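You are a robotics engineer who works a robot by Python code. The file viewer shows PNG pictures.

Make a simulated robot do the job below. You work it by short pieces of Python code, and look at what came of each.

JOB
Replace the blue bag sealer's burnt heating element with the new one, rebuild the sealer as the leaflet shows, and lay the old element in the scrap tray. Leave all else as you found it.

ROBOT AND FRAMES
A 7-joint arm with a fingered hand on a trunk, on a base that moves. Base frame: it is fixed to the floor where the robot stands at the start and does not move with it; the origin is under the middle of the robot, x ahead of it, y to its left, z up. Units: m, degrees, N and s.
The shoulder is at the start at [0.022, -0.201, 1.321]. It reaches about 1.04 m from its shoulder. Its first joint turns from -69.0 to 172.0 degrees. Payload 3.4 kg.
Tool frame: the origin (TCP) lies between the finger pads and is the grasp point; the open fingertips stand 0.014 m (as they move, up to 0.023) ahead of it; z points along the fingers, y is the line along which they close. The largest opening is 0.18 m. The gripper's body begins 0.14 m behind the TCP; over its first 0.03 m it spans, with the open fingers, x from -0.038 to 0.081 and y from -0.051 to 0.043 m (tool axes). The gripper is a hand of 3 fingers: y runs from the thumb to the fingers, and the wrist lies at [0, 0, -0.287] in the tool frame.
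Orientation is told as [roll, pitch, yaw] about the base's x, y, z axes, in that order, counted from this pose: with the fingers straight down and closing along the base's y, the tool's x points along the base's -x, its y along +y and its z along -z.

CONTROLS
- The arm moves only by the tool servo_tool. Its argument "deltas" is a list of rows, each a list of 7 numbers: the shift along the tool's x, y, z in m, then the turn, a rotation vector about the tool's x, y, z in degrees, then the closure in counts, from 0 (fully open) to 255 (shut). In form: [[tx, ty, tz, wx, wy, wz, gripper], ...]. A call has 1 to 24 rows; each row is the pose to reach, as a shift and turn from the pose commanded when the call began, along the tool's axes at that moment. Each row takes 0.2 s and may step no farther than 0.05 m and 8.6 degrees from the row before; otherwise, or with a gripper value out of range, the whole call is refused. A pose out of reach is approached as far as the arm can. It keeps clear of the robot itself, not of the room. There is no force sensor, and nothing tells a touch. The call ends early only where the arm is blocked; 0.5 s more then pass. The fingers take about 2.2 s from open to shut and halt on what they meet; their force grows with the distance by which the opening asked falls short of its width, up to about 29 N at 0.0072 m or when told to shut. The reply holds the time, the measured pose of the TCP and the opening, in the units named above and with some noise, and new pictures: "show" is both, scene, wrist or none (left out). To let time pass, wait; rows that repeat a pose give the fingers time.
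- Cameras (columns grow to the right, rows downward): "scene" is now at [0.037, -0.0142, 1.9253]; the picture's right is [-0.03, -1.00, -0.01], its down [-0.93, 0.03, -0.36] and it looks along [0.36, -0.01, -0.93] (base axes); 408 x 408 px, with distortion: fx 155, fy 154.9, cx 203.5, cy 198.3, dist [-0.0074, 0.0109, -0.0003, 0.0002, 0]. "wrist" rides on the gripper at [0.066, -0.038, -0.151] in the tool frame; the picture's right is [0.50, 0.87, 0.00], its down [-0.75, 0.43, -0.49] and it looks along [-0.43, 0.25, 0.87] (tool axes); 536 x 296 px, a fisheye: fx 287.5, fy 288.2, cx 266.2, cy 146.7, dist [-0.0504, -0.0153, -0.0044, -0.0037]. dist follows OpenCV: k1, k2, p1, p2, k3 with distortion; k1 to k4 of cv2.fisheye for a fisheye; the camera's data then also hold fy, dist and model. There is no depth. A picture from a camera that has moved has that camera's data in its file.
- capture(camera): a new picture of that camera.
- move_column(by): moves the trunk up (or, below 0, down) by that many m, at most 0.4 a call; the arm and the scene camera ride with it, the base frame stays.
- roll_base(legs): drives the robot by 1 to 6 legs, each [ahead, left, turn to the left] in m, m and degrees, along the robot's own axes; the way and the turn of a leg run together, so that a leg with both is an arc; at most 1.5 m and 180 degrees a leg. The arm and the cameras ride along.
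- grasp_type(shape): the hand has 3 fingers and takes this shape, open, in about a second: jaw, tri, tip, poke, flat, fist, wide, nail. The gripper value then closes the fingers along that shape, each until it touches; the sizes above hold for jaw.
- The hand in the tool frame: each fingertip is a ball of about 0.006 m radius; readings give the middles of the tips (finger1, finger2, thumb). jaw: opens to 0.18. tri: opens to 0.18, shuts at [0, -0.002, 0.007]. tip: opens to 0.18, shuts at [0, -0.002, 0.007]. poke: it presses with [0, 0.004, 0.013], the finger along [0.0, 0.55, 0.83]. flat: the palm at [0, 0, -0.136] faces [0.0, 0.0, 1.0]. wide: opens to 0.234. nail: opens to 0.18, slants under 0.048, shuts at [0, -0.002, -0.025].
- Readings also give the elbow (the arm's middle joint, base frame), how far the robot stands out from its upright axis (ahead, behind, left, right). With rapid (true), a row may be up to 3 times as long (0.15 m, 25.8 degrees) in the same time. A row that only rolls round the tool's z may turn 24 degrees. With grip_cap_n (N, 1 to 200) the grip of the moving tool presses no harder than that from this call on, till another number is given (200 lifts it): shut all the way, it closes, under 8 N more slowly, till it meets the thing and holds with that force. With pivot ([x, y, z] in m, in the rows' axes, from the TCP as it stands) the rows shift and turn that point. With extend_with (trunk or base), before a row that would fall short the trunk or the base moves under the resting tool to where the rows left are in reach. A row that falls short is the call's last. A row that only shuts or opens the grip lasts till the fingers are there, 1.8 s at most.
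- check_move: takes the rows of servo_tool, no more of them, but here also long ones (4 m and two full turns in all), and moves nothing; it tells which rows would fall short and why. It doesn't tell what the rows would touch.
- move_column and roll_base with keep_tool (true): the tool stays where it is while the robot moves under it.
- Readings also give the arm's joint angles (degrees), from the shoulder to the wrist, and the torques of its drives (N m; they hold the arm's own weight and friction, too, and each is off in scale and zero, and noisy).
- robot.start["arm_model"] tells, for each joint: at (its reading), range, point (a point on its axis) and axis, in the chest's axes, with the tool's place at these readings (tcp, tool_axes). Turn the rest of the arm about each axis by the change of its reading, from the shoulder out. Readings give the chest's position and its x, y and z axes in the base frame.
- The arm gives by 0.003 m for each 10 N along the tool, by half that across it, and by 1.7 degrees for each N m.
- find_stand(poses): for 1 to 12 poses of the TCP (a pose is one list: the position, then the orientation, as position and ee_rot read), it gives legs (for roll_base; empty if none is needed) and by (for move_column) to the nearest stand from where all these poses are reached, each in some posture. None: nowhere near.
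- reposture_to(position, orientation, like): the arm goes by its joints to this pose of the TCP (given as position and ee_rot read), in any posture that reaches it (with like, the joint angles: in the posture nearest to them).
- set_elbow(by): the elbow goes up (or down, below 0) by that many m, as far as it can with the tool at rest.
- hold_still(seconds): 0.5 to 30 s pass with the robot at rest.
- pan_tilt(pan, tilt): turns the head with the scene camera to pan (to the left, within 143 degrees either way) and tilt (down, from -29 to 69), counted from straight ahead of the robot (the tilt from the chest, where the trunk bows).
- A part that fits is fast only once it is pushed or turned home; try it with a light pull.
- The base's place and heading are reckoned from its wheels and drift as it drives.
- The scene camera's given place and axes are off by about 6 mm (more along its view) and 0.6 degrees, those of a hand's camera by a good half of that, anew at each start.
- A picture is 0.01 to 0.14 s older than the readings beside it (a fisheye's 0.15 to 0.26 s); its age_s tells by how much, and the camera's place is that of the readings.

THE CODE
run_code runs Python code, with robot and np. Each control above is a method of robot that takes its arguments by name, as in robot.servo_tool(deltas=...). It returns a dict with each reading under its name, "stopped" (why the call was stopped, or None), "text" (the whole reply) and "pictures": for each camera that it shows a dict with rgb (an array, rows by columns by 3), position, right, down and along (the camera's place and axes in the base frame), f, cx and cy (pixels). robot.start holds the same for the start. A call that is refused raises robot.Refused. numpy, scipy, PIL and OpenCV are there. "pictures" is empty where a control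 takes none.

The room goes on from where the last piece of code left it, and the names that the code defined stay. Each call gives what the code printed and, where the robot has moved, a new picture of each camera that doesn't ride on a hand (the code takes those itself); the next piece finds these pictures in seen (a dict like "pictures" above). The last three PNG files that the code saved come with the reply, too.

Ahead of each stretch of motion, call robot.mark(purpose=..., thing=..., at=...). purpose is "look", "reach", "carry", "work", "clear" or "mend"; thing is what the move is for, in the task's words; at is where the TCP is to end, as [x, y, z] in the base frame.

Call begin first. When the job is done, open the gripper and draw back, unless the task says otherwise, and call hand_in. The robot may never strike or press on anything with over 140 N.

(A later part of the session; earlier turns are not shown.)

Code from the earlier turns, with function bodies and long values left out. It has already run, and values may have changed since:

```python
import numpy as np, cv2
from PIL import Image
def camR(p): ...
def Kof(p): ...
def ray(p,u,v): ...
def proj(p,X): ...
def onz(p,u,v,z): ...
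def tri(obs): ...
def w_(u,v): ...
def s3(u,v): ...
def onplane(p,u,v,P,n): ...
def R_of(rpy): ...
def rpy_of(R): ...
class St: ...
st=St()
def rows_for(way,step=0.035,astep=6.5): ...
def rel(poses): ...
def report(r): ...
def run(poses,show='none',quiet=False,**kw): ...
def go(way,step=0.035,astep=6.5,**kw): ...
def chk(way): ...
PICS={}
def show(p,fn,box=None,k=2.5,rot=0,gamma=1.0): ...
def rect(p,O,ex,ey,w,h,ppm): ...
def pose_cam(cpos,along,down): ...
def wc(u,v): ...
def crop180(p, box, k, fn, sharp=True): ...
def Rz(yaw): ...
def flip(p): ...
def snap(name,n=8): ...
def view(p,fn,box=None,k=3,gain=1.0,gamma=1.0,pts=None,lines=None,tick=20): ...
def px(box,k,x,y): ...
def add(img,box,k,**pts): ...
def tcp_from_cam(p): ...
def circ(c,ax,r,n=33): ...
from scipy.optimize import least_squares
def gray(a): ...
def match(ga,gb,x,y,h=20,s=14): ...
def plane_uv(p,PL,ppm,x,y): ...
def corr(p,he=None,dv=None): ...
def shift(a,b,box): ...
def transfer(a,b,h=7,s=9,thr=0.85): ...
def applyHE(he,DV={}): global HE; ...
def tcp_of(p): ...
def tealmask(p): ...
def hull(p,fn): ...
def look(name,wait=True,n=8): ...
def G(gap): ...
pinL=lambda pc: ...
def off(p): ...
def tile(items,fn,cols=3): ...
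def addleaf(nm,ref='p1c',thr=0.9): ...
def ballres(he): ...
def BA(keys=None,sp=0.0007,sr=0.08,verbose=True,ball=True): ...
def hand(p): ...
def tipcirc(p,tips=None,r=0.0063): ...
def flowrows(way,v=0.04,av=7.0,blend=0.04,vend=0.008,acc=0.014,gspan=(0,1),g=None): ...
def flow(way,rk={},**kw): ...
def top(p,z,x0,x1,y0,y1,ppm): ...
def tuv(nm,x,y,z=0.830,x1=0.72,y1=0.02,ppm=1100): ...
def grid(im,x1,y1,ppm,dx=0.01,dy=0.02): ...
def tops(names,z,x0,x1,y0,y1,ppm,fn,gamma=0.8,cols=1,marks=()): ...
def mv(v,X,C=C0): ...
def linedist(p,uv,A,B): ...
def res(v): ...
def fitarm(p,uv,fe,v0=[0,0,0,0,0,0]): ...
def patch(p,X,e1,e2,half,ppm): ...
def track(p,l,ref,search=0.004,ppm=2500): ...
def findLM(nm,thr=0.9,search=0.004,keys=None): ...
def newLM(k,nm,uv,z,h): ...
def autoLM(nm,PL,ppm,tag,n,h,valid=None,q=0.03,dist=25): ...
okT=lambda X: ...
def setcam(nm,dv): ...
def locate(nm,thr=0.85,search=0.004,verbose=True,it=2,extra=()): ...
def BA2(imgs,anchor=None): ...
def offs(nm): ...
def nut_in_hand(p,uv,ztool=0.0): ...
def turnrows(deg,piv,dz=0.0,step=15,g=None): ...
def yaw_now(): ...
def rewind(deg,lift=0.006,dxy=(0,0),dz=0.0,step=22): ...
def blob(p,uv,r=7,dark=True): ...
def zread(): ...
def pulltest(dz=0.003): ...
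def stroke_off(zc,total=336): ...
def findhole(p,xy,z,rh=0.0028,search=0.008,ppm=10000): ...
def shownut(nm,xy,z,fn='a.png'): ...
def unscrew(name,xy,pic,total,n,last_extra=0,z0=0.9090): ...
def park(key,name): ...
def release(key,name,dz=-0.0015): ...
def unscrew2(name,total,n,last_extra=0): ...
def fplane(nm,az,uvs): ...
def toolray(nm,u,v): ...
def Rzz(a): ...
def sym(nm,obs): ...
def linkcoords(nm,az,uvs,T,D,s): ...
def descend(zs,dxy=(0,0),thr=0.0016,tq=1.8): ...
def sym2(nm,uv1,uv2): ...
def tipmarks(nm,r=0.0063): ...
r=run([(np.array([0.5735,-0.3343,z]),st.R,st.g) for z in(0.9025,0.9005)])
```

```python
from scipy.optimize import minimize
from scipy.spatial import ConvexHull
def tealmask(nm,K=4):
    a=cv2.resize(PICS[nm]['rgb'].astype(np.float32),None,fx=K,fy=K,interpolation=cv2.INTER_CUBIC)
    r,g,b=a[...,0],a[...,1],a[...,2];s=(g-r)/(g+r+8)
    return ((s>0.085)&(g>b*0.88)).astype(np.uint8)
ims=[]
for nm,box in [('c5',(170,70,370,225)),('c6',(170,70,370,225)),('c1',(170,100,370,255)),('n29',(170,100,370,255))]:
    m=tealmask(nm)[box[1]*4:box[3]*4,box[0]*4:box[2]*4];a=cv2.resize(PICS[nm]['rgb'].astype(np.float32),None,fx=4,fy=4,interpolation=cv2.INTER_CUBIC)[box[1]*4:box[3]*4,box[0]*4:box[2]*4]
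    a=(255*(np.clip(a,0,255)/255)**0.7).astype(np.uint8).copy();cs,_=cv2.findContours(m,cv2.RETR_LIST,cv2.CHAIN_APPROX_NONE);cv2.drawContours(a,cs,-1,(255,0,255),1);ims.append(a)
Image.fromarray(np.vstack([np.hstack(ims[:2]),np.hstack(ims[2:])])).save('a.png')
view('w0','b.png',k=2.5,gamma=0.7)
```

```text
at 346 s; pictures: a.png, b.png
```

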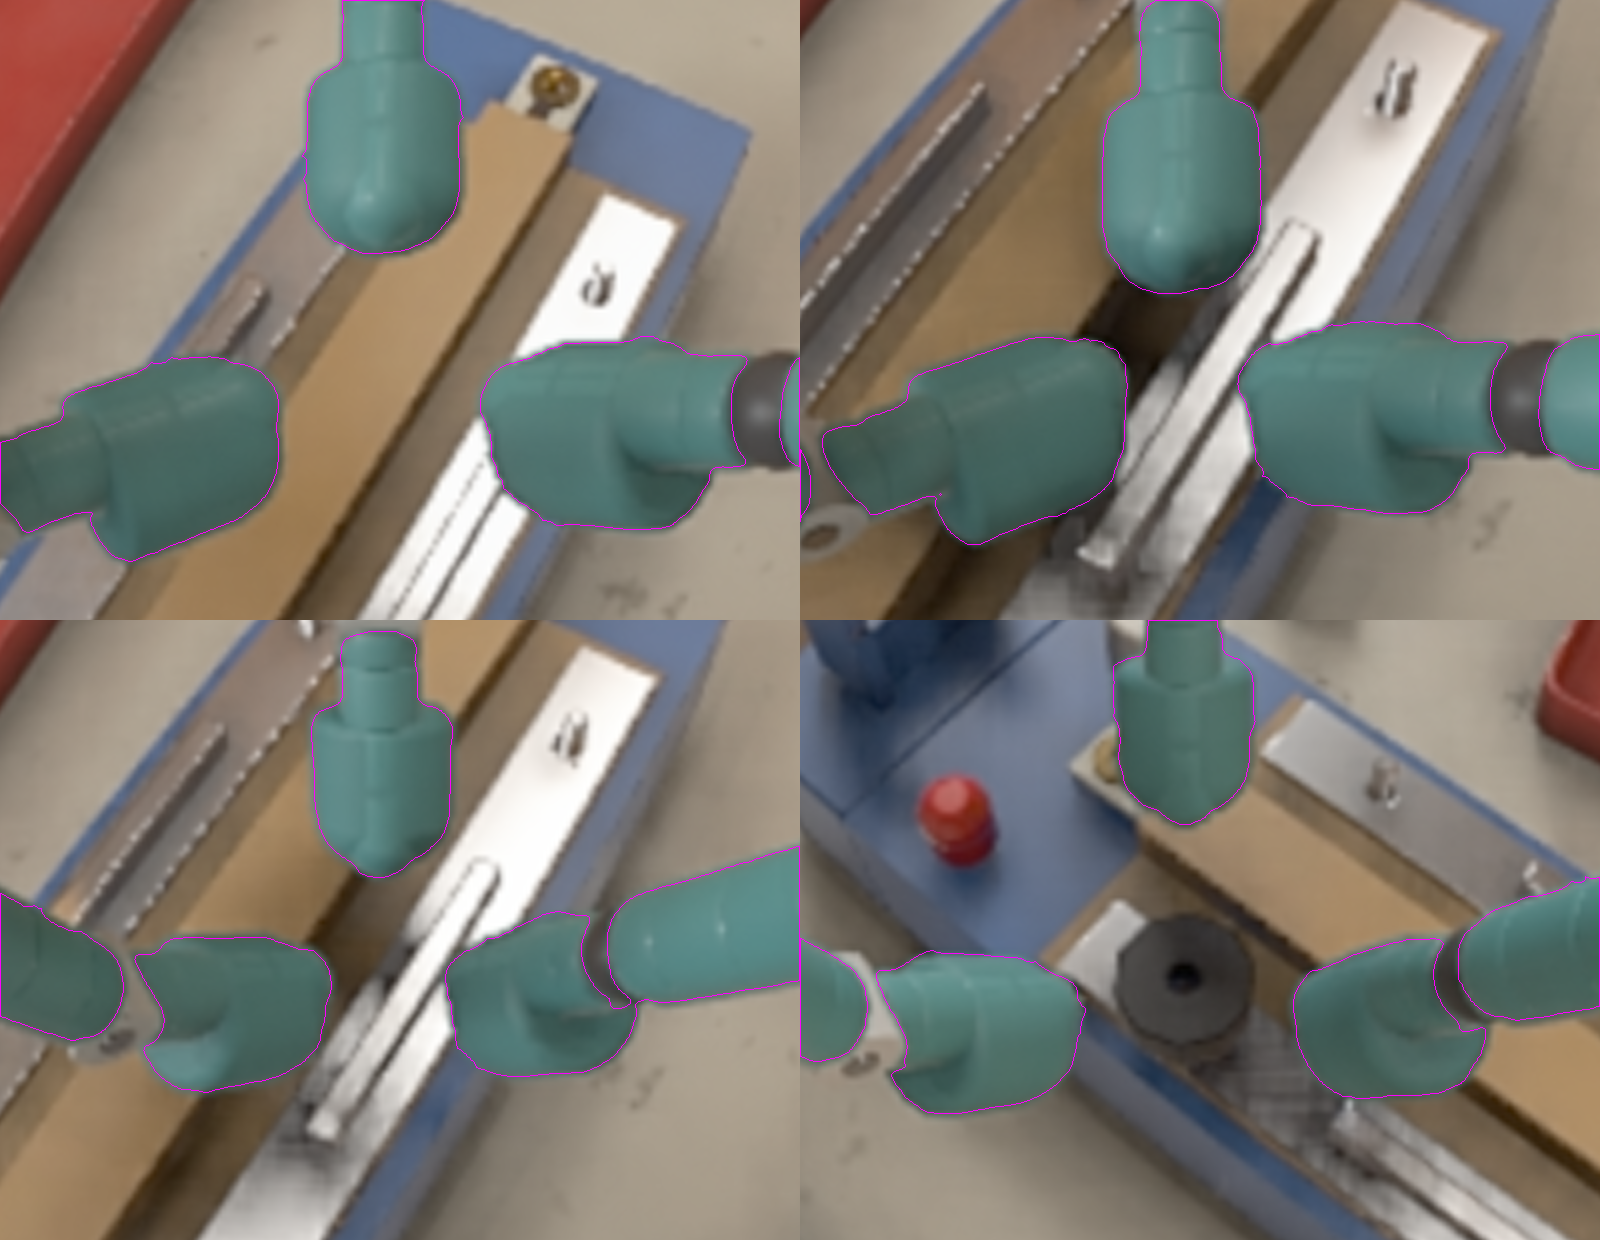

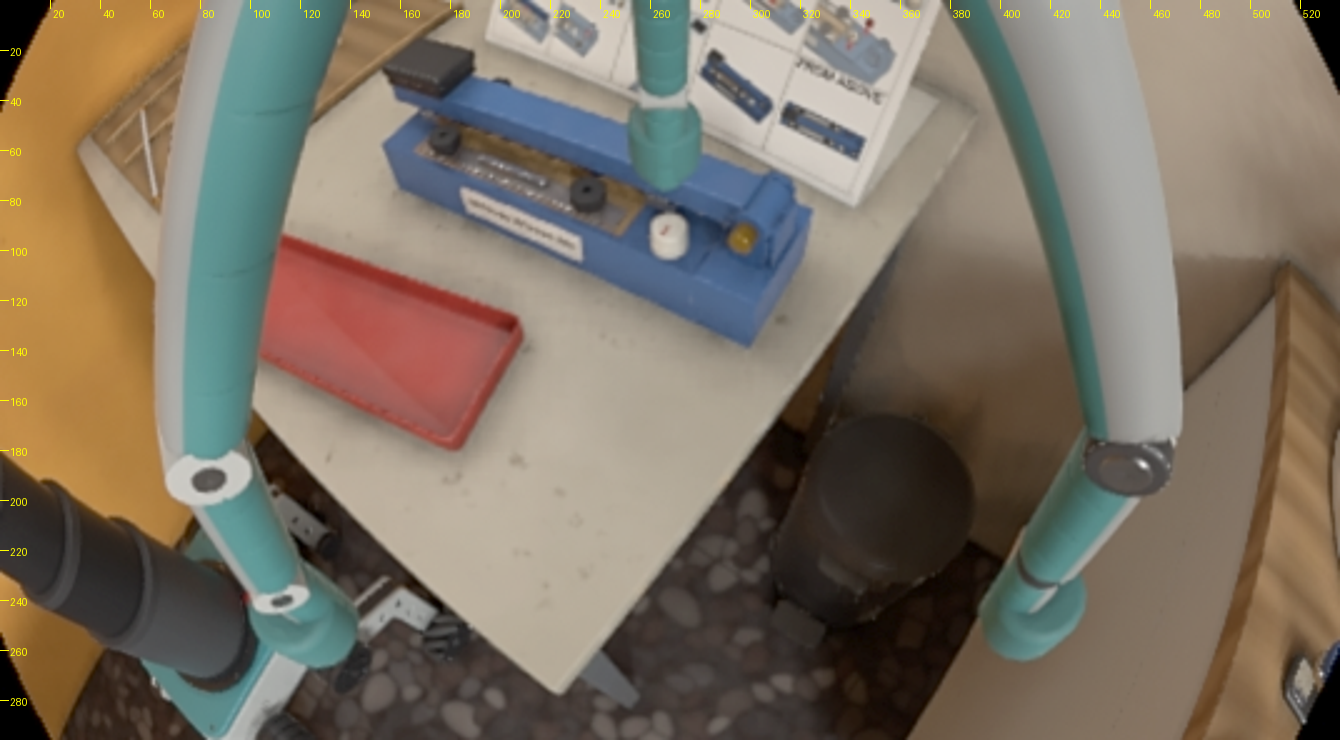

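```python
def sph(n):
    i=np.arange(n)+.5;z=1-2*i/n;ph=np.pi*(1+5**.5)*i;r=np.sqrt(1-z*z);return np.c_[r*np.cos(ph),r*np.sin(ph),z]
SP=sph(300)
def sleeve(par):
    W,H,d,s0,s1,rho=par  # half width, half thickness, dorsal offset, front, back, fillet  (mm); link axes: lat,dorsal,axial
    t=np.linspace(0,2*np.pi,40,endpoint=False);out=[]
    for a in np.linspace(0,np.pi/2,7):
        k=rho*(1-np.cos(a));out.append(np.c_[(W-k)*np.cos(t),d+(H-k)*np.sin(t),np.full(40,s0-rho+rho*np.sin(a))])
    out.append(np.c_[W*np.cos(t),d+H*np.sin(t),np.full(40,s1+1.5)]);out.append(np.c_[(W-1.5)*np.cos(t),d+(H-1.5)*np.sin(t),np.full(40,s1)])
    return np.vstack(out)
def linkR(az,slope):
    a=np.radians(az);s=np.radians(slope);e=np.array([np.cos(a),np.sin(a),0]);z=np.array([0,0,1.])
    ax=-e*np.sin(s)+z*np.cos(s);dor=e*np.cos(s)+z*np.sin(s);return np.c_[np.cross(dor,ax),dor,ax]
AZ=[30,150,-90];K=4
def capsule(r): return np.vstack([SP*r,SP*r*0.92+[0,0,-27]])
def render(nm,fi,T,az,slope,par,r,box):
    p=PICS[nm];P,R=hand(p);L=linkR(az,slope);m=np.zeros(((box[3]-box[1])*K,(box[2]-box[0])*K),np.uint8)
    for pts in(sleeve(par),capsule(r)):
        uv=proj(p,P+(T+pts@L.T*1e-3)@R.T);uv=((uv-[box[0],box[1]]+.5)*K-.5);h=uv[ConvexHull(uv).vertices]
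        cv2.fillConvexPoly(m,np.round(h*16).astype(np.int32),255,cv2.LINE_AA,4)
    return m/255.
# signed distance fields of the outlines
from scipy.ndimage import distance_transform_edt as edt, map_coordinates
SDF={}
for nm in ['c5','c6','c1','n29']:
    m=tealmask(nm);SDF[nm]=(edt(1-m)-edt(m))/4
def outline(nm,T,az,slope,par,r,N=60):
    p=PICS[nm];P,R=hand(p);L=linkR(az,slope);S=np.vstack([sleeve(par)]);C=SP*r
    uvS=proj(p,P+(T+S@L.T*1e-3)@R.T);uvC=proj(p,P+(T+np.vstack([C,C+[0,0,-12]])@L.T*1e-3)@R.T)
    c=proj(p,[P+R@(T+L@[0,2,-6.]*1e-3)])[0];th=np.linspace(0,2*np.pi,N,endpoint=False);D=np.c_[np.cos(th),np.sin(th)];rr=[]
    for uv in(uvS,uvC):
        E=ConvexHull(uv).equations;den=D@E[:,:2].T;num=-(E[:,:2]@c+E[:,2]);t=np.where(den>1e-9,num/np.maximum(den,1e-9),1e9);rr.append(t.min(1))
    return c+D*np.maximum(*rr)[:,None],D
obs=[(nm,fi) for nm in ['c5','c6','c1','n29'] for fi in range(3)]
sl0={('c5',0):64.7,('c5',1):64.7,('c5',2):45,('c6',0):66,('c6',1):66,('c6',2):47,('c1',0):39,('c1',1):39,('c1',2):27,('n29',0):35,('n29',1):35,('n29',2):23}
keep={}
for nm,fi in obs:
    p=PICS[nm];P,R=hand(p);T=np.array(p['read']['fingertips'][fi]);L=linkR(AZ[fi],sl0[nm,fi]);uv,D=outline(nm,T,AZ[fi],sl0[nm,fi],[10.5,10.5,5,6,-19,6],6.3)
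    b=proj(p,[P+R@(T+L@[0,0,-30.]*1e-3)])[0]-proj(p,[P+R@T])[0];b/=np.linalg.norm(b);keep[nm,fi]=(D@b<0.55)
def resid(v):
    par=v[:6];r=v[6];out=[]
    for j,(nm,fi) in enumerate(obs):
        w=v[7+5*j:12+5*j];T=np.array(PICS[nm]['read']['fingertips'][fi])+w[:3]*1e-3
        uv,_=outline(nm,T,AZ[fi]+w[3],sl0[nm,fi]+w[4],par,r);uv=uv[keep[nm,fi]]
        out.append(map_coordinates(SDF[nm],[(uv[:,1]+.5)*4-.5,(uv[:,0]+.5)*4-.5],order=1)/0.7);out.append(w/np.array([.6,.6,.6,2,2]))
    return np.concatenate(out)
v0=np.r_[10.5,10.5,5,6,-19,6,6.3,np.zeros(5*len(obs))]
s=least_squares(resid,v0,loss='soft_l1',diff_step=None,x_scale=1.0,jac='3-point',max_nfev=25)
print(np.round(s.x[:7],2),'rms',np.sqrt(np.mean(s.fun**2)));print(np.round(s.x[7:].reshape(-1,5),1))
SLV=s.x[:6];RB=s.x[6]
for lab,sl in [('jaw f',40),('jaw thumb',27),('nail f',66),('nail thumb',47)]:
    X=sleeve(SLV)@linkR(0,sl).T;i=X[:,2].argmax();j=X[:,0].argmin();print(lab,'lowest',np.round(X[i],1),'innermost',np.round(X[j],1))
```

```text
[ 11.42  11.38   5.67   5.95 -20.51  10.02   6.07] rms 0.6465931524915015
[[-0.3  1.5 -0.  -2.   2.7]
 [ 0.2  1.2  0.3  0.1  0. ]
 [ 0.1 -0.1 -1.4  0.2 -0.3]
 [ 0.   0.3 -0.1 -4.2  0.3]
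 [ 1.3 -0.4  0.1  0.5  0.5]
 [ 0.4  0.2 -0.4  1.  -1.8]
 [-0.7  0.9 -0.  -1.   3.4]
 [-1.1 -0.   0.   1.6  0.3]
 [ 0.2  0.7  0.1  2.5 -2.2]
 [-0.3 -0.7 -0.2 -0.9 -0.3]
 [-0.4  0.6 -0.3 -0.1  1.3]
 [-0.3  1.1  0.2  2.1  0.9]]
jaw f lowest [ 8.9 -0.  11.4] innermost [-4.1  0.   0.5]
jaw thumb lowest [ 8.6 -0.   9.6] innermost [-4.3  0.  -1.1]
nail f lowest [ 5.5 -0.  14.7] innermost [-4.5  0.   1.2]
nail thumb lowest [ 7.4 -0.  12.4] innermost [-4.1  0.   0. ]
at 346 s; pictures: none, as the robot has not moved
```

```python
r=run([(np.array([0.5725,-0.3340,0.8998]),st.R,255.0)],grip_cap_n=4,quiet=True);print(r['position'],r['joint torques'][:4],r['fingertips'])
r=run([(st.p,st.R,255.0)]*3,quiet=True);print(r['position'],r['joint torques'][:4],r['fingertips'])
p=look('c14');locate('c14');print(st.last['joint torques'])
tops(['c14'],0.897,0.55,0.60,-0.375,-0.295,14000,'a.png',gamma=0.7,marks=tipmarks('c14',0.0061))
```

```text
[0.5717, -0.3332, 0.9034] [15.38, 0.63, 6.44, -0.37] [[0.0036, 0.003, 0.0045], [-0.0042, 0.0032, 0.0047], [0.0, -0.0122, 0.0075]]
[0.5702, -0.334, 0.9036] [15.35, -0.48, 6.81, -1.36] [[0.0061, 0.0029, 0.0076], [-0.0049, 0.0027, 0.007], [0.0001, -0.0147, 0.0065]]
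c14 tcp(cam) [ 0.5712 -0.3344  0.902 ] [-0.08  0.03 89.  ] cmd [ 0.5725 -0.334   0.8998] read [0.5716, -0.333, 0.9038] gap 0.0095 tips [[0.0049, 0.0022, 0.0057], [-0.0023, 0.0022, 0.0057], [0.0001, -0.0147, 0.0065]]
  loc c14: n=11 med=0.14 dv [-0.8  0.8  1. ] [-0.01  0.07 -0.06] sd [0.29 0.26 0.23] hand [ 0.5703 -0.3337  0.903 ] [-0.02  0.04 88.95]
[16.57, 0.8, 7.19, -0.75, -0.27, -0.09, 0.05]
  tip [ 0.568  -0.3385  0.8973]
  tip [ 0.5682 -0.3313  0.8973]
  tip [ 0.585  -0.334   0.8965]
at 349 s; pictures: scene, a.png
```

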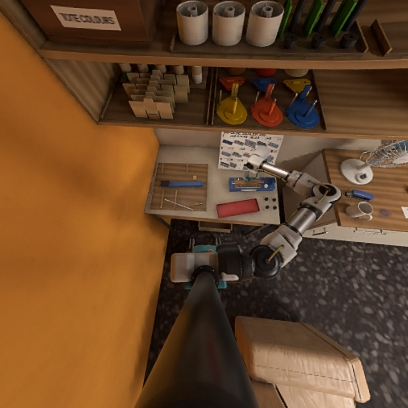

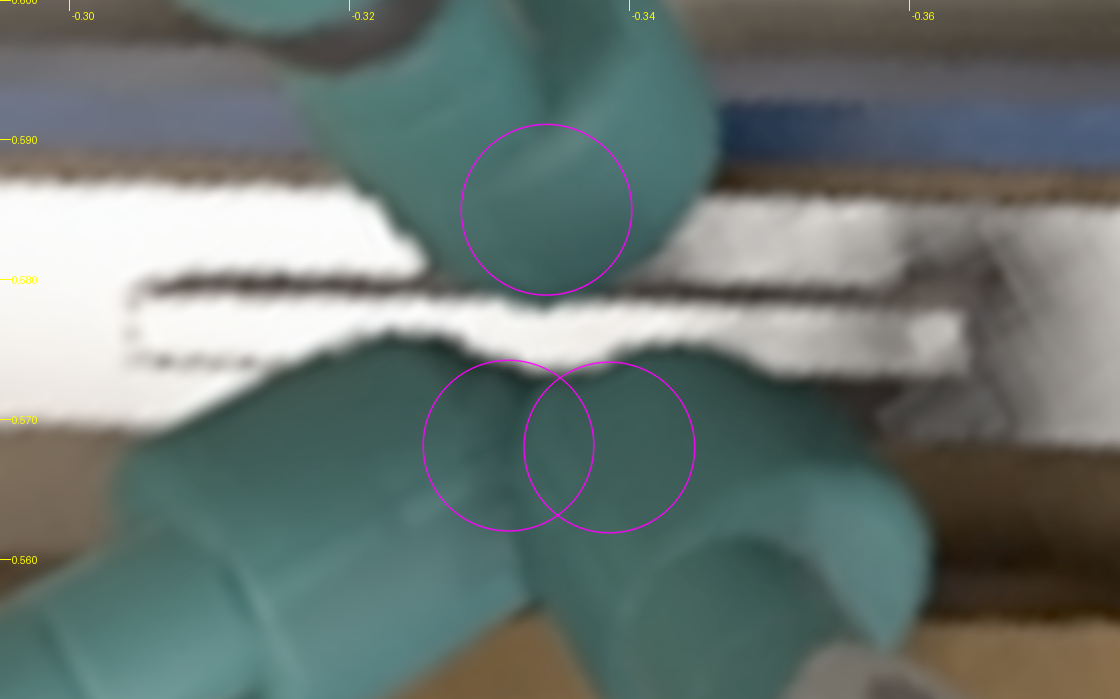

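```python
robot.mark(purpose='carry',thing='back clamp strip',at=[0.55,-0.07,0.848])
r=run([(np.array([0.5712,-0.3338,z]),st.R,255.0) for z in(0.9035,0.908)]);print(r['joint torques'][:4],r['fingertips'])
p=look('c15');locate('c15');print(st.last['joint torques'])
tile([('c14',(130,30,400,296),3.3,dict(gamma=0.7)),('c15',(130,30,400,296),3.3,dict(gamma=0.7))],'a.png',cols=2)
```

```text
t 350.3 pos [0.5699, -0.3314, 0.9084] rot [0.1, -0.1, 88.9] gap 0.008 stopped None | err mm [-1.3  2.4  0.4] elbow [0.2624, -0.5054, 1.3088] q [89.8, 56.2, -106.8, 101.9, 85.7, -73.2, -132.5]
[18.31, -0.31, 8.54, -1.29] [[0.004, 0.0051, 0.0059], [-0.0012, 0.0003, 0.0062], [0.0002, -0.0096, 0.0058]]
c15 tcp(cam) [ 0.5692 -0.3338  0.9095] [-0.   -0.01 88.96] cmd [ 0.5712 -0.3338  0.908 ] read [0.5701, -0.3313, 0.9088] gap 0.0074 tips [[0.0019, 0.0057, 0.0064], [-0.0011, -0.0025, 0.0051], [0.0002, -0.0096, 0.0058]]
  loc c15: n=14 med=0.17 dv [-0.1  1.2 -0.3] [-0.01 -0.07 -0.01] sd [0.29 0.26 0.21] hand [ 0.5691 -0.3326  0.9092] [-0.08 -0.   88.95]
[17.78, -0.33, 8.42, -1.64, -0.87, 0.18, -0.04]
at 351 s; pictures: scene, a.png
```

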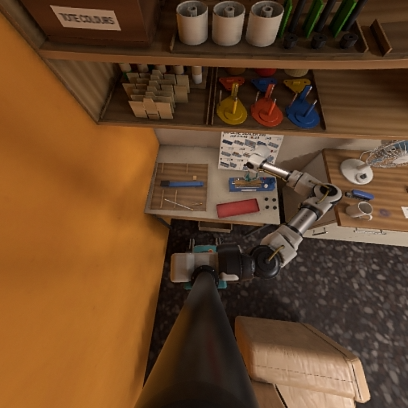

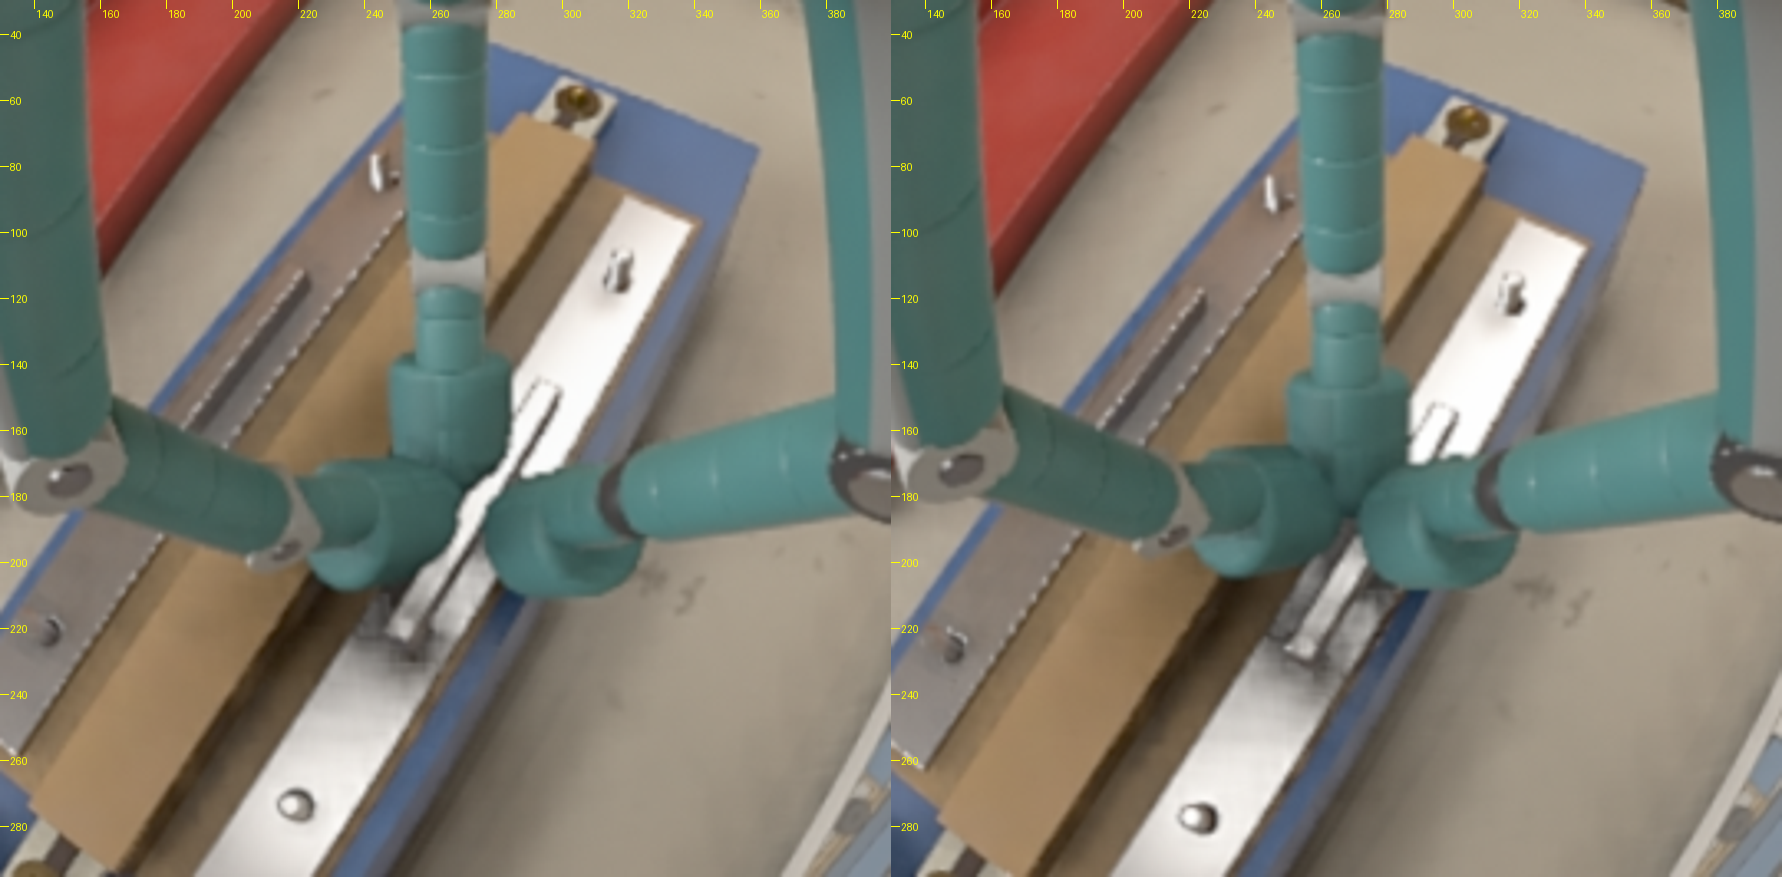

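```python
nms=['c2','c7','c8','c9','c10','c11','c13','c14','c15']
tops(nms,0.890,0.555,0.595,-0.29,-0.235,10000,'a.png',gamma=0.8,cols=3)
tops(nms,0.890,0.555,0.595,-0.42,-0.365,10000,'b.png',gamma=0.8,cols=3)
```

```text
at 351 s; pictures: a.png, b.png
```

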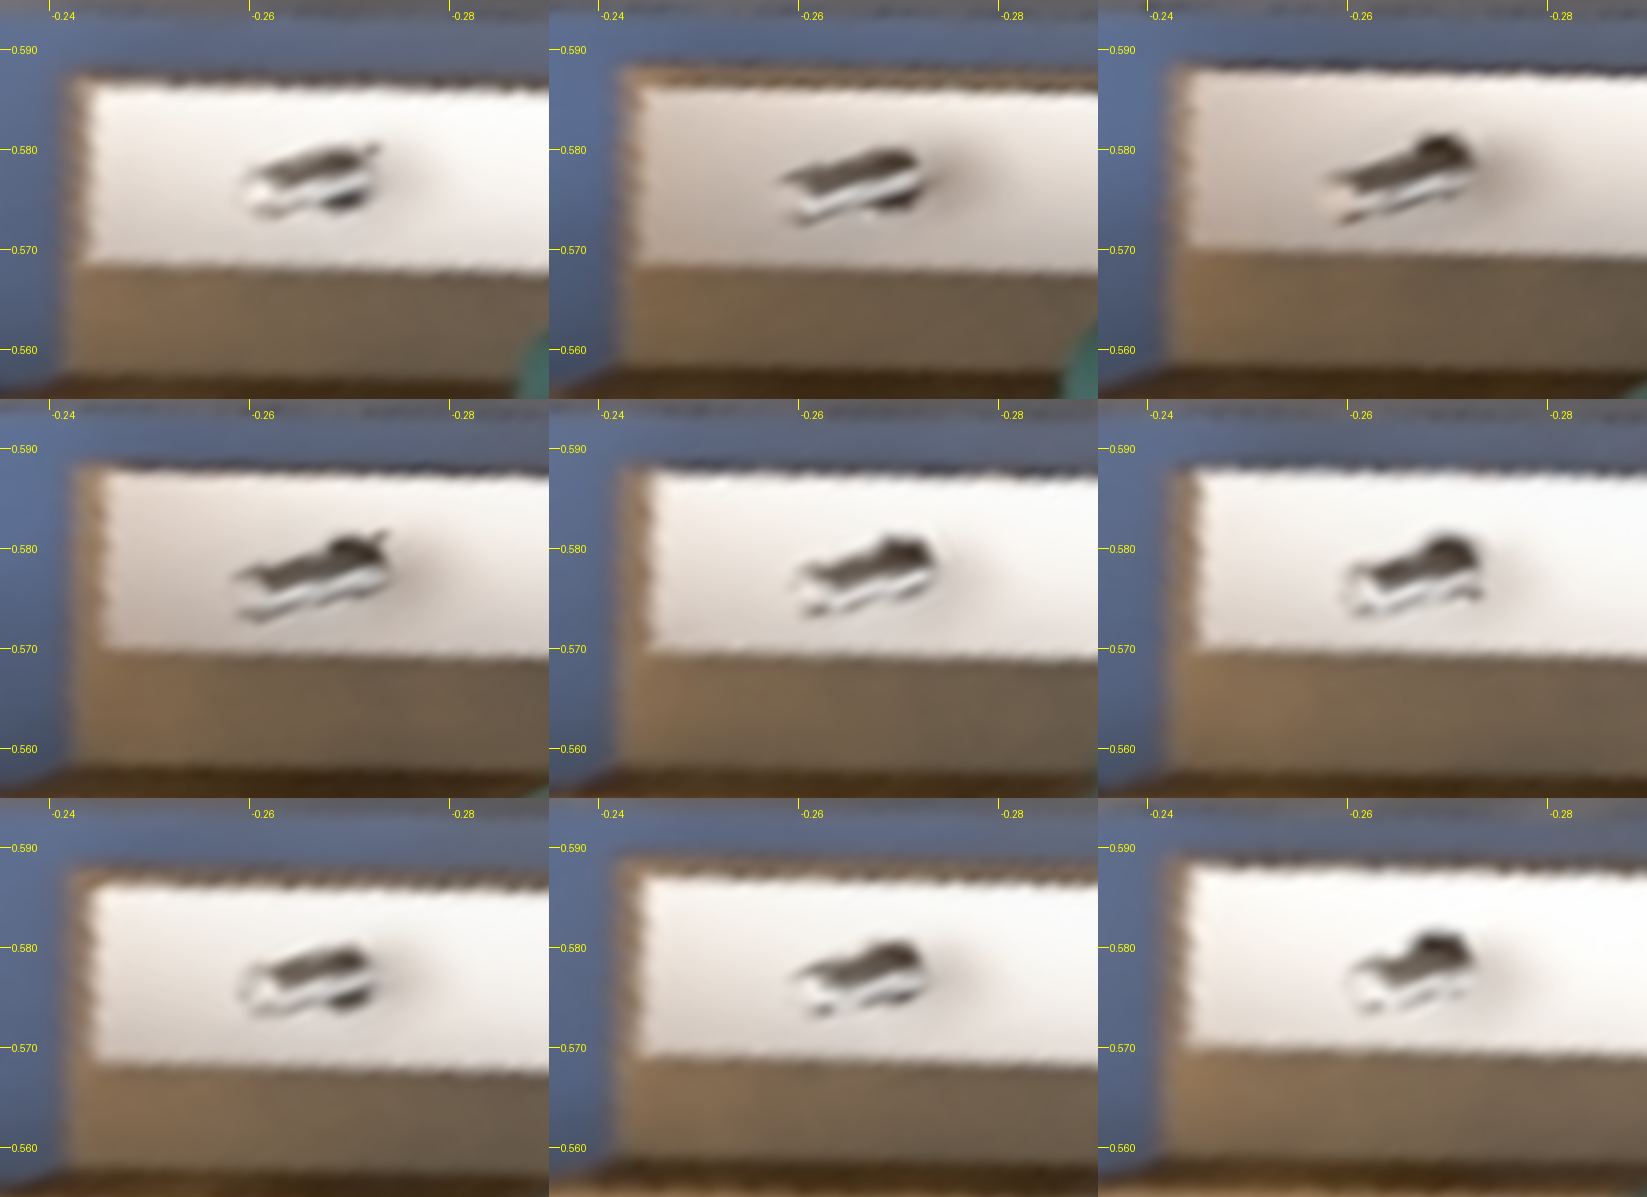

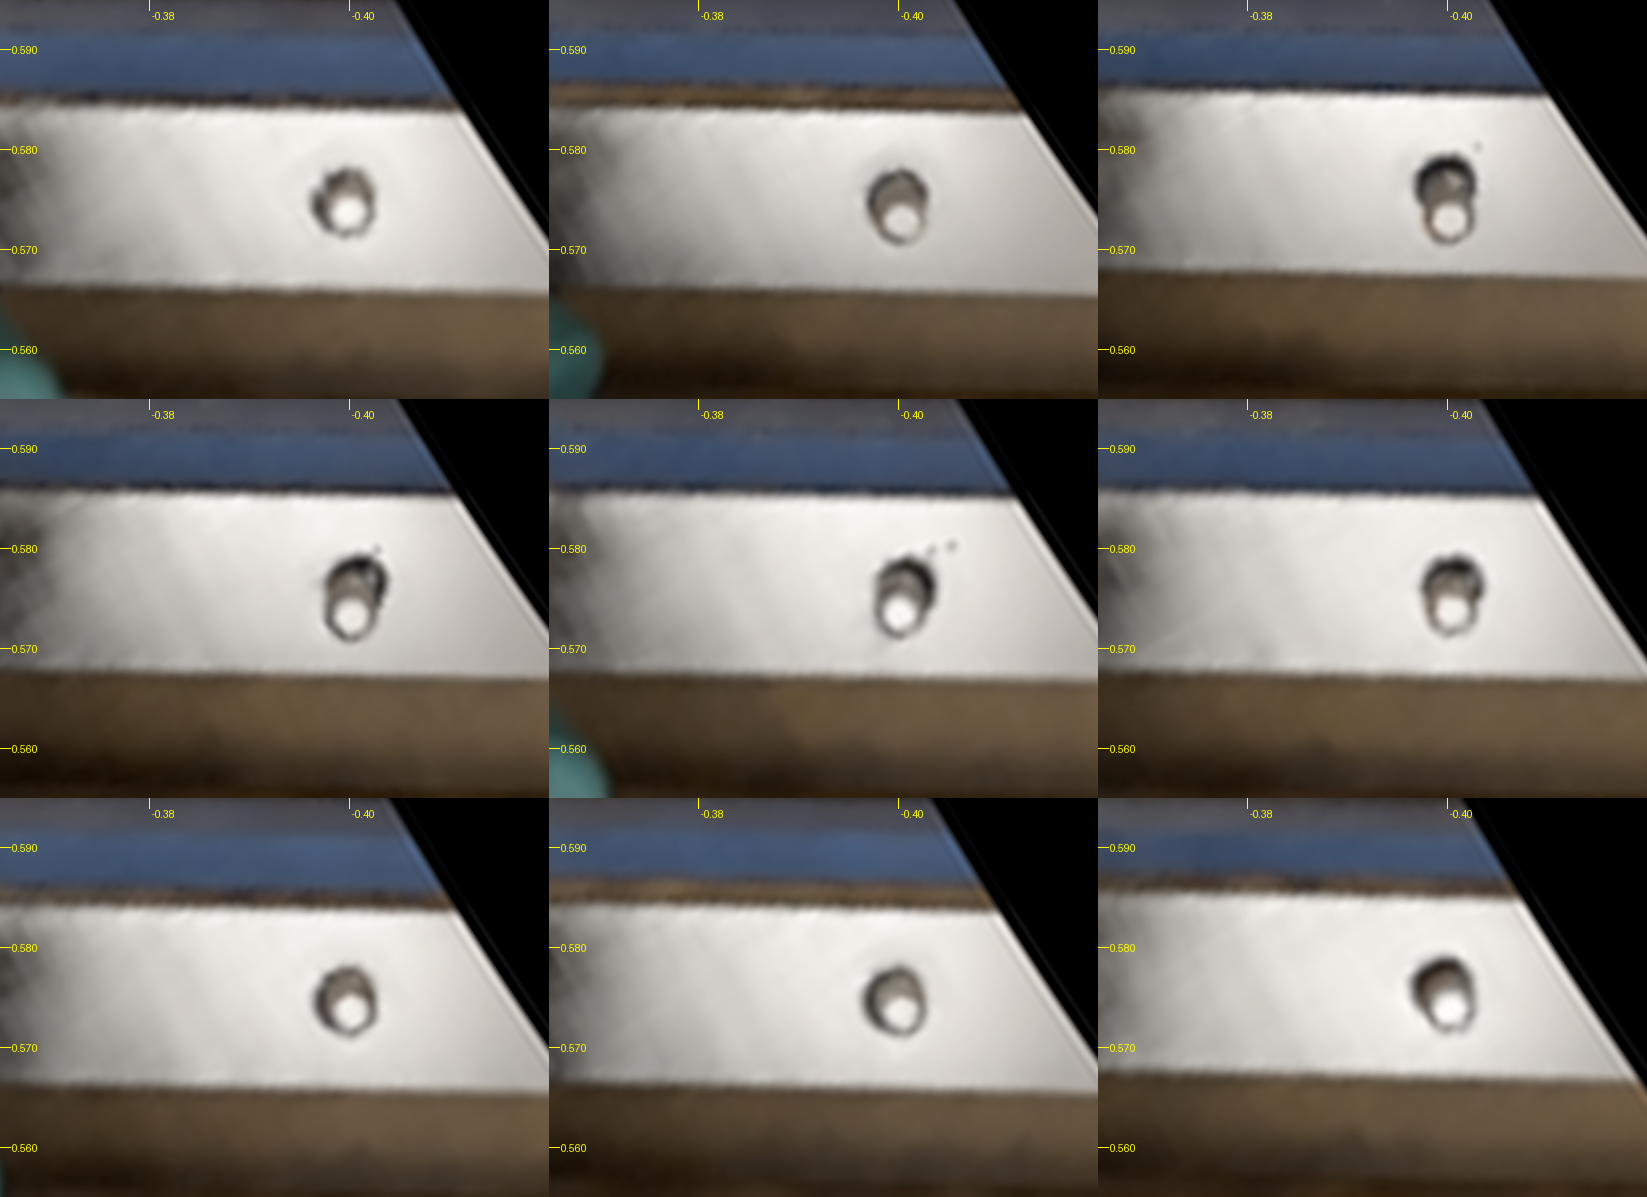

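```python
for k in [f'a{i}' for i in range(1,16)]+['p4','p5','p6','p7','p8','b3','b4','b5']:
    p=PICS[k];c=p['cmd'];print(k,'t',p['read']['time_s'],np.round(c[0],4),round(rpy_of(c[1])[2],1),'g',round(c[2],1),'asked',round(0.18*(1-c[2]/255),4),'gap',p['read']['finger_gap'],(np.array(p['read']['fingertips'])*1e3).round(1).tolist())
tile([(k,(130,60,400,296),2.2,dict(gamma=0.7)) for k in['a3','a4','a5','a8','a10','a13']],'a.png',cols=3)
```

```text
a1 t 43.1 [ 0.55  -0.345  0.975] -90.0 g 148.7 asked 0.075 gap 0.0745 [[38.6, 22.2, 7.5], [-38.1, 22.6, 7.2], [0.2, -43.0, 6.9]]
a2 t 46.3 [ 0.553  -0.343   0.9266] -89.8 g 255.0 asked 0.0 gap 0.0402 [[17.2, 13.2, 9.2], [-25.8, 15.4, 6.7], [0.2, -28.4, 6.4]]
a3 t 48.8 [ 0.553  -0.343   0.9616] -89.8 g 255.0 asked 0.0 gap 0.0323 [[0.9, 10.3, 3.9], [-9.5, 10.7, 2.4], [-0.4, -28.1, 7.0]]
a4 t 50.8 [ 0.553  -0.343   0.9276] -89.8 g 255.0 asked 0.0 gap 0.0328 [[0.9, 10.3, 3.9], [-7.7, 11.2, 2.7], [-0.4, -28.1, 7.0]]
a5 t 52.9 [ 0.553  -0.343   0.9276] -89.8 g 167.2 asked 0.062 gap 0.0632 [[32.6, 19.3, 7.1], [-31.2, 19.6, 6.2], [0.4, -37.8, 7.6]]
a6 t 55.7 [ 0.553  -0.351   0.9256] -89.8 g 201.9 asked 0.0375 gap 0.0416 [[16.7, 10.7, 5.4], [-17.7, 10.9, 5.1], [0.1, -28.0, 5.9]]
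a7 t 57.9 [ 0.553  -0.351   0.9656] -89.8 g 201.9 asked 0.0375 gap 0.039 [[14.0, 12.7, 5.5], [-12.7, 10.7, 3.9], [0.0, -27.0, 6.9]]
a8 t 60.5 [ 0.5533 -0.351   0.9296] -89.8 g 201.9 asked 0.0375 gap 0.0369 [[20.9, 13.0, 7.6], [-22.4, 12.6, 6.8], [0.6, -26.4, 7.7]]
a9 t 62.6 [ 0.5533 -0.346   0.9536] -89.8 g 155.8 asked 0.07 gap 0.07 [[35.3, 20.7, 7.0], [-36.6, 21.0, 7.6], [0.7, -42.2, 7.5]]
a10 t 66.1 [ 0.554  -0.3413  0.9251] -89.8 g 255.0 asked 0.0 gap 0.0378 [[11.7, 9.8, 8.3], [-17.0, 10.0, 7.3], [-0.1, -32.9, 7.2]]
a11 t 69.4 [ 0.554  -0.3413  0.9371] -89.8 g 255.0 asked 0.0 gap 0.0322 [[0.3, 6.6, 5.8], [-4.5, 7.4, 3.4], [0.4, -31.7, 5.8]]
a12 t 71.0 [ 0.554  -0.3413  0.9671] -89.8 g 255.0 asked 0.0 gap 0.0331 [[2.9, 5.3, 7.3], [-3.6, 6.1, 2.7], [0.4, -33.0, 5.2]]
a13 t 75.8 [0.58  0.162 0.9  ] -96.1 g 255.0 asked 0.0 gap 0.0318 [[5.5, 4.8, 7.9], [0.2, 6.0, 3.2], [0.4, -33.0, 5.2]]
a14 t 77.8 [0.582  0.173  0.8535] -98.5 g 255.0 asked 0.0 gap 0.0319 [[5.5, 4.8, 7.9], [0.3, 6.0, 1.7], [0.4, -33.0, 5.2]]
a15 t 81.3 [0.582  0.173  0.8565] -98.5 g 161.5 asked 0.066 gap 0.0669 [[34.2, 19.8, 6.9], [-33.8, 19.7, 7.4], [0.9, -39.5, 6.7]]
p4 t 16.6 [ 0.5086 -0.5096  0.925 ] -89.7 g 223.8 asked 0.022 gap 0.0225 [[15.0, 9.8, 6.8], [-14.7, 8.1, 6.5], [-0.3, -16.5, 8.0]]
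p5 t 18.7 [ 0.5086 -0.5096  0.925 ] -89.7 g 255.0 asked 0.0 gap 0.0073 [[10.8, 5.0, 7.0], [-12.7, 5.9, 6.9], [0.2, -3.3, 6.4]]
p6 t 20.4 [ 0.4966 -0.5096  0.925 ] -89.7 g 255.0 asked 0.0 gap 0.0074 [[10.7, 4.2, 7.1], [-11.4, 5.1, 7.4], [0.5, -3.4, 5.0]]
p7 t 24.9 [ 0.5006 -0.5096  0.925 ] -89.7 g 255.0 asked 0.0 gap 0.0082 [[10.7, 5.8, 5.9], [-12.0, 5.0, 7.8], [-0.1, -3.3, 5.8]]
p8 t 27.6 [ 0.4536 -0.5091  0.9253] -89.7 g 255.0 asked 0.0 gap 0.0083 [[10.6, 6.9, 6.9], [-11.2, 4.6, 6.3], [-0.1, -3.3, 5.8]]
b3 t 35.3 [0.4095 0.003  0.8608] -3.3 g 255.0 asked 0.0 gap 0.0077 [[11.3, 6.3, 6.3], [-11.2, 4.6, 6.3], [-0.1, -3.3, 5.8]]
b4 t 36.8 [0.4086 0.003  0.853 ] -3.3 g 255.0 asked 0.0 gap 0.0077 [[11.3, 6.3, 6.3], [-11.2, 4.6, 6.3], [-0.1, -3.3, 5.8]]
b5 t 38.7 [0.4086 0.003  0.853 ] -3.3 g 218.2 asked 0.026 gap 0.0251 [[16.1, 9.0, 6.7], [-15.9, 10.4, 8.3], [0.3, -18.2, 6.1]]
at 351 s; pictures: a.png
```

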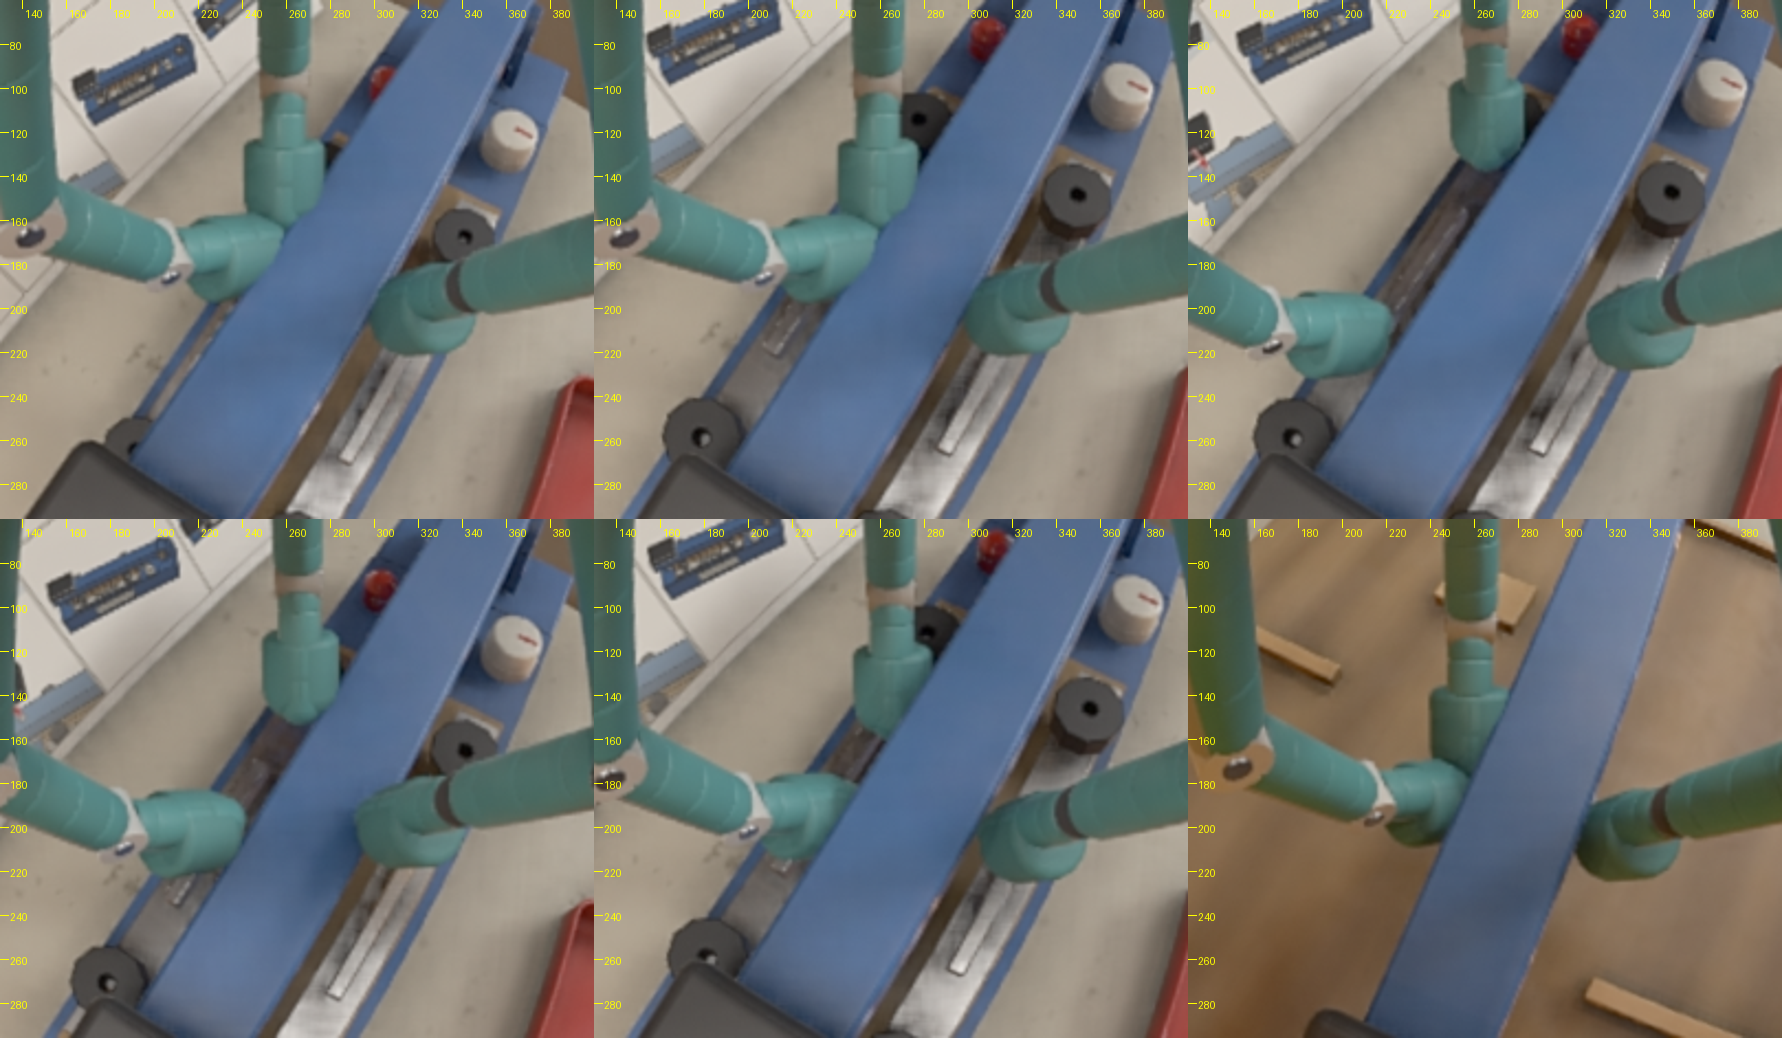

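```python
robot.mark(purpose='reach',thing='cloth with both clamp strips on it',at=[0.539,-0.334,0.902])
r=flow([([0.567,-0.3338,0.921],None),([0.5393,-0.3342,0.921],None),([0.5393,-0.3342,0.9125],None)],v=0.016,vend=0.003,acc=0.008,g=G(0.038),gspan=(0.15,0.6),blend=0.008)
p=look('c16');locate('c16');print(st.last['joint torques'])
tops(['c16'],0.8988,0.50,0.59,-0.44,-0.23,7000,'a.png',gamma=0.7,marks=tipmarks('c16',0.0061))
```

```text
t 353.2 pos [0.5394, -0.3329, 0.9133] rot [0.1, -0.1, 88.9] gap 0.0371 stopped None | err mm [0.1 1.3 0.8] elbow [0.2423, -0.5198, 1.3088] q [89.4, 60.1, -106.9, 108.3, 83.5, -73.5, -129.7]
c16 tcp(cam) [ 0.5383 -0.3346  0.9127] [ 0.07  0.04 88.91] cmd [ 0.5393 -0.3342  0.9125] read [0.5395, -0.3329, 0.9138] gap 0.0371 tips [[0.0224, 0.0126, 0.0079], [-0.0216, 0.0123, 0.0075], [0.0, -0.0262, 0.0073]]
  loc c16: n=12 med=0.12 dv [-0.   0.2  0.5] [ 0.01 -0.12  0.  ] sd [0.27 0.21 0.2 ] hand [ 0.5383 -0.3344  0.9132] [-0.05  0.04 88.91]
[18.85, 0.38, 9.87, -0.84, -0.84, -0.04, -0.03]
  tip [ 0.5252 -0.3566  0.9053]
  tip [ 0.5264 -0.3126  0.9057]
  tip [ 0.5645 -0.3349  0.9059]
at 354 s; pictures: scene, a.png
```

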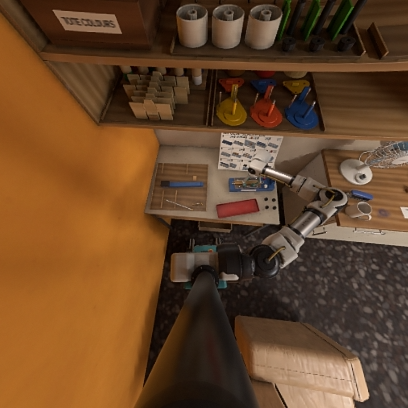

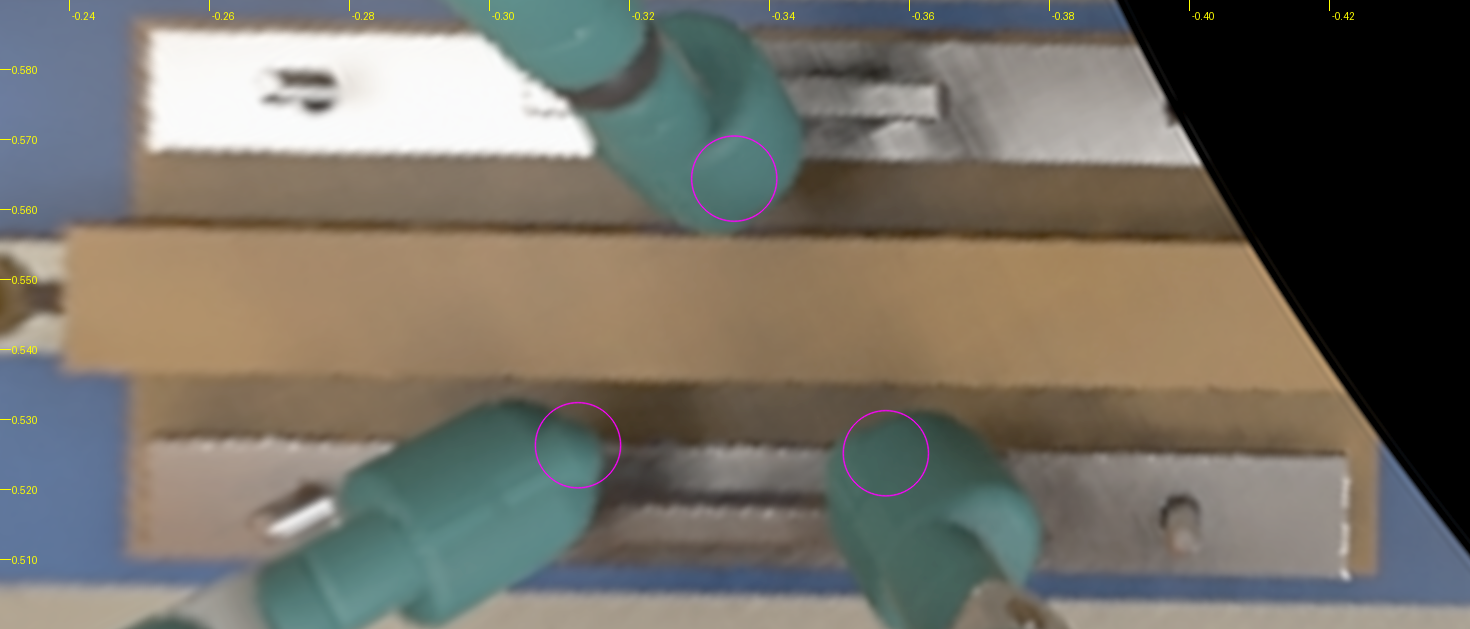

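```python
r=flow([([0.5400,-0.3342,0.9022],None)],v=0.005,vend=0.002,acc=0.004,rk=dict(quiet=True));print(r['position'],r['joint torques'][:4],r['fingertips'])
r=run([(np.array([0.5402,-0.3342,0.9010]),st.R,255.0)],grip_cap_n=7,quiet=True);print(r['position'],r['joint torques'][:4],r['fingertips'])
r=run([(st.p,st.R,255.0)]*2,quiet=True);print(r['position'],r['joint torques'][:4],r['fingertips'])
p=look('c17');locate('c17');print(st.last['joint torques'])
tops(['c17'],0.8988,0.50,0.59,-0.44,-0.23,7000,'a.png',gamma=0.7,marks=tipmarks('c17',0.0061))
```

```text
[0.5403, -0.3344, 0.905] [17.78, 0.61, 8.97, -1.13] [[0.0224, 0.0126, 0.0079], [-0.0216, 0.0123, 0.0075], [0.0, -0.0262, 0.0073]]
[0.5412, -0.3341, 0.9031] [17.74, 0.73, 9.39, -0.65] [[0.0146, 0.0095, 0.0084], [-0.0153, 0.0093, 0.0084], [0.0007, -0.0231, 0.0079]]
[0.541, -0.3338, 0.9031] [18.82, 0.55, 9.71, -1.3] [[0.0164, 0.0085, 0.0071], [-0.0058, 0.0055, 0.0085], [0.0007, -0.0231, 0.0079]]
c17 tcp(cam) [ 0.5395 -0.3359  0.9023] [ 0.01 -0.   88.99] cmd [ 0.5402 -0.3342  0.901 ] read [0.5411, -0.334, 0.9026] gap 0.0196 tips [[0.009, 0.0063, 0.0052], [-0.0007, 0.0057, 0.0064], [0.0003, -0.019, 0.0077]]
  loc c17: n=9 med=0.24 dv [-0.6  0.9  0.5] [-0.02 -0.05 -0.06] sd [0.29 0.25 0.26] hand [ 0.5389 -0.335   0.9028] [-0.03  0.02 88.93]
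[19.48, 0.44, 10.4, -1.34, -1.15, 0.05, 0.03]
  tip [ 0.5324 -0.3439  0.8976]
  tip [ 0.5332 -0.3342  0.8964]
  tip [ 0.5579 -0.3357  0.8951]
at 357 s; pictures: scene, a.png
```

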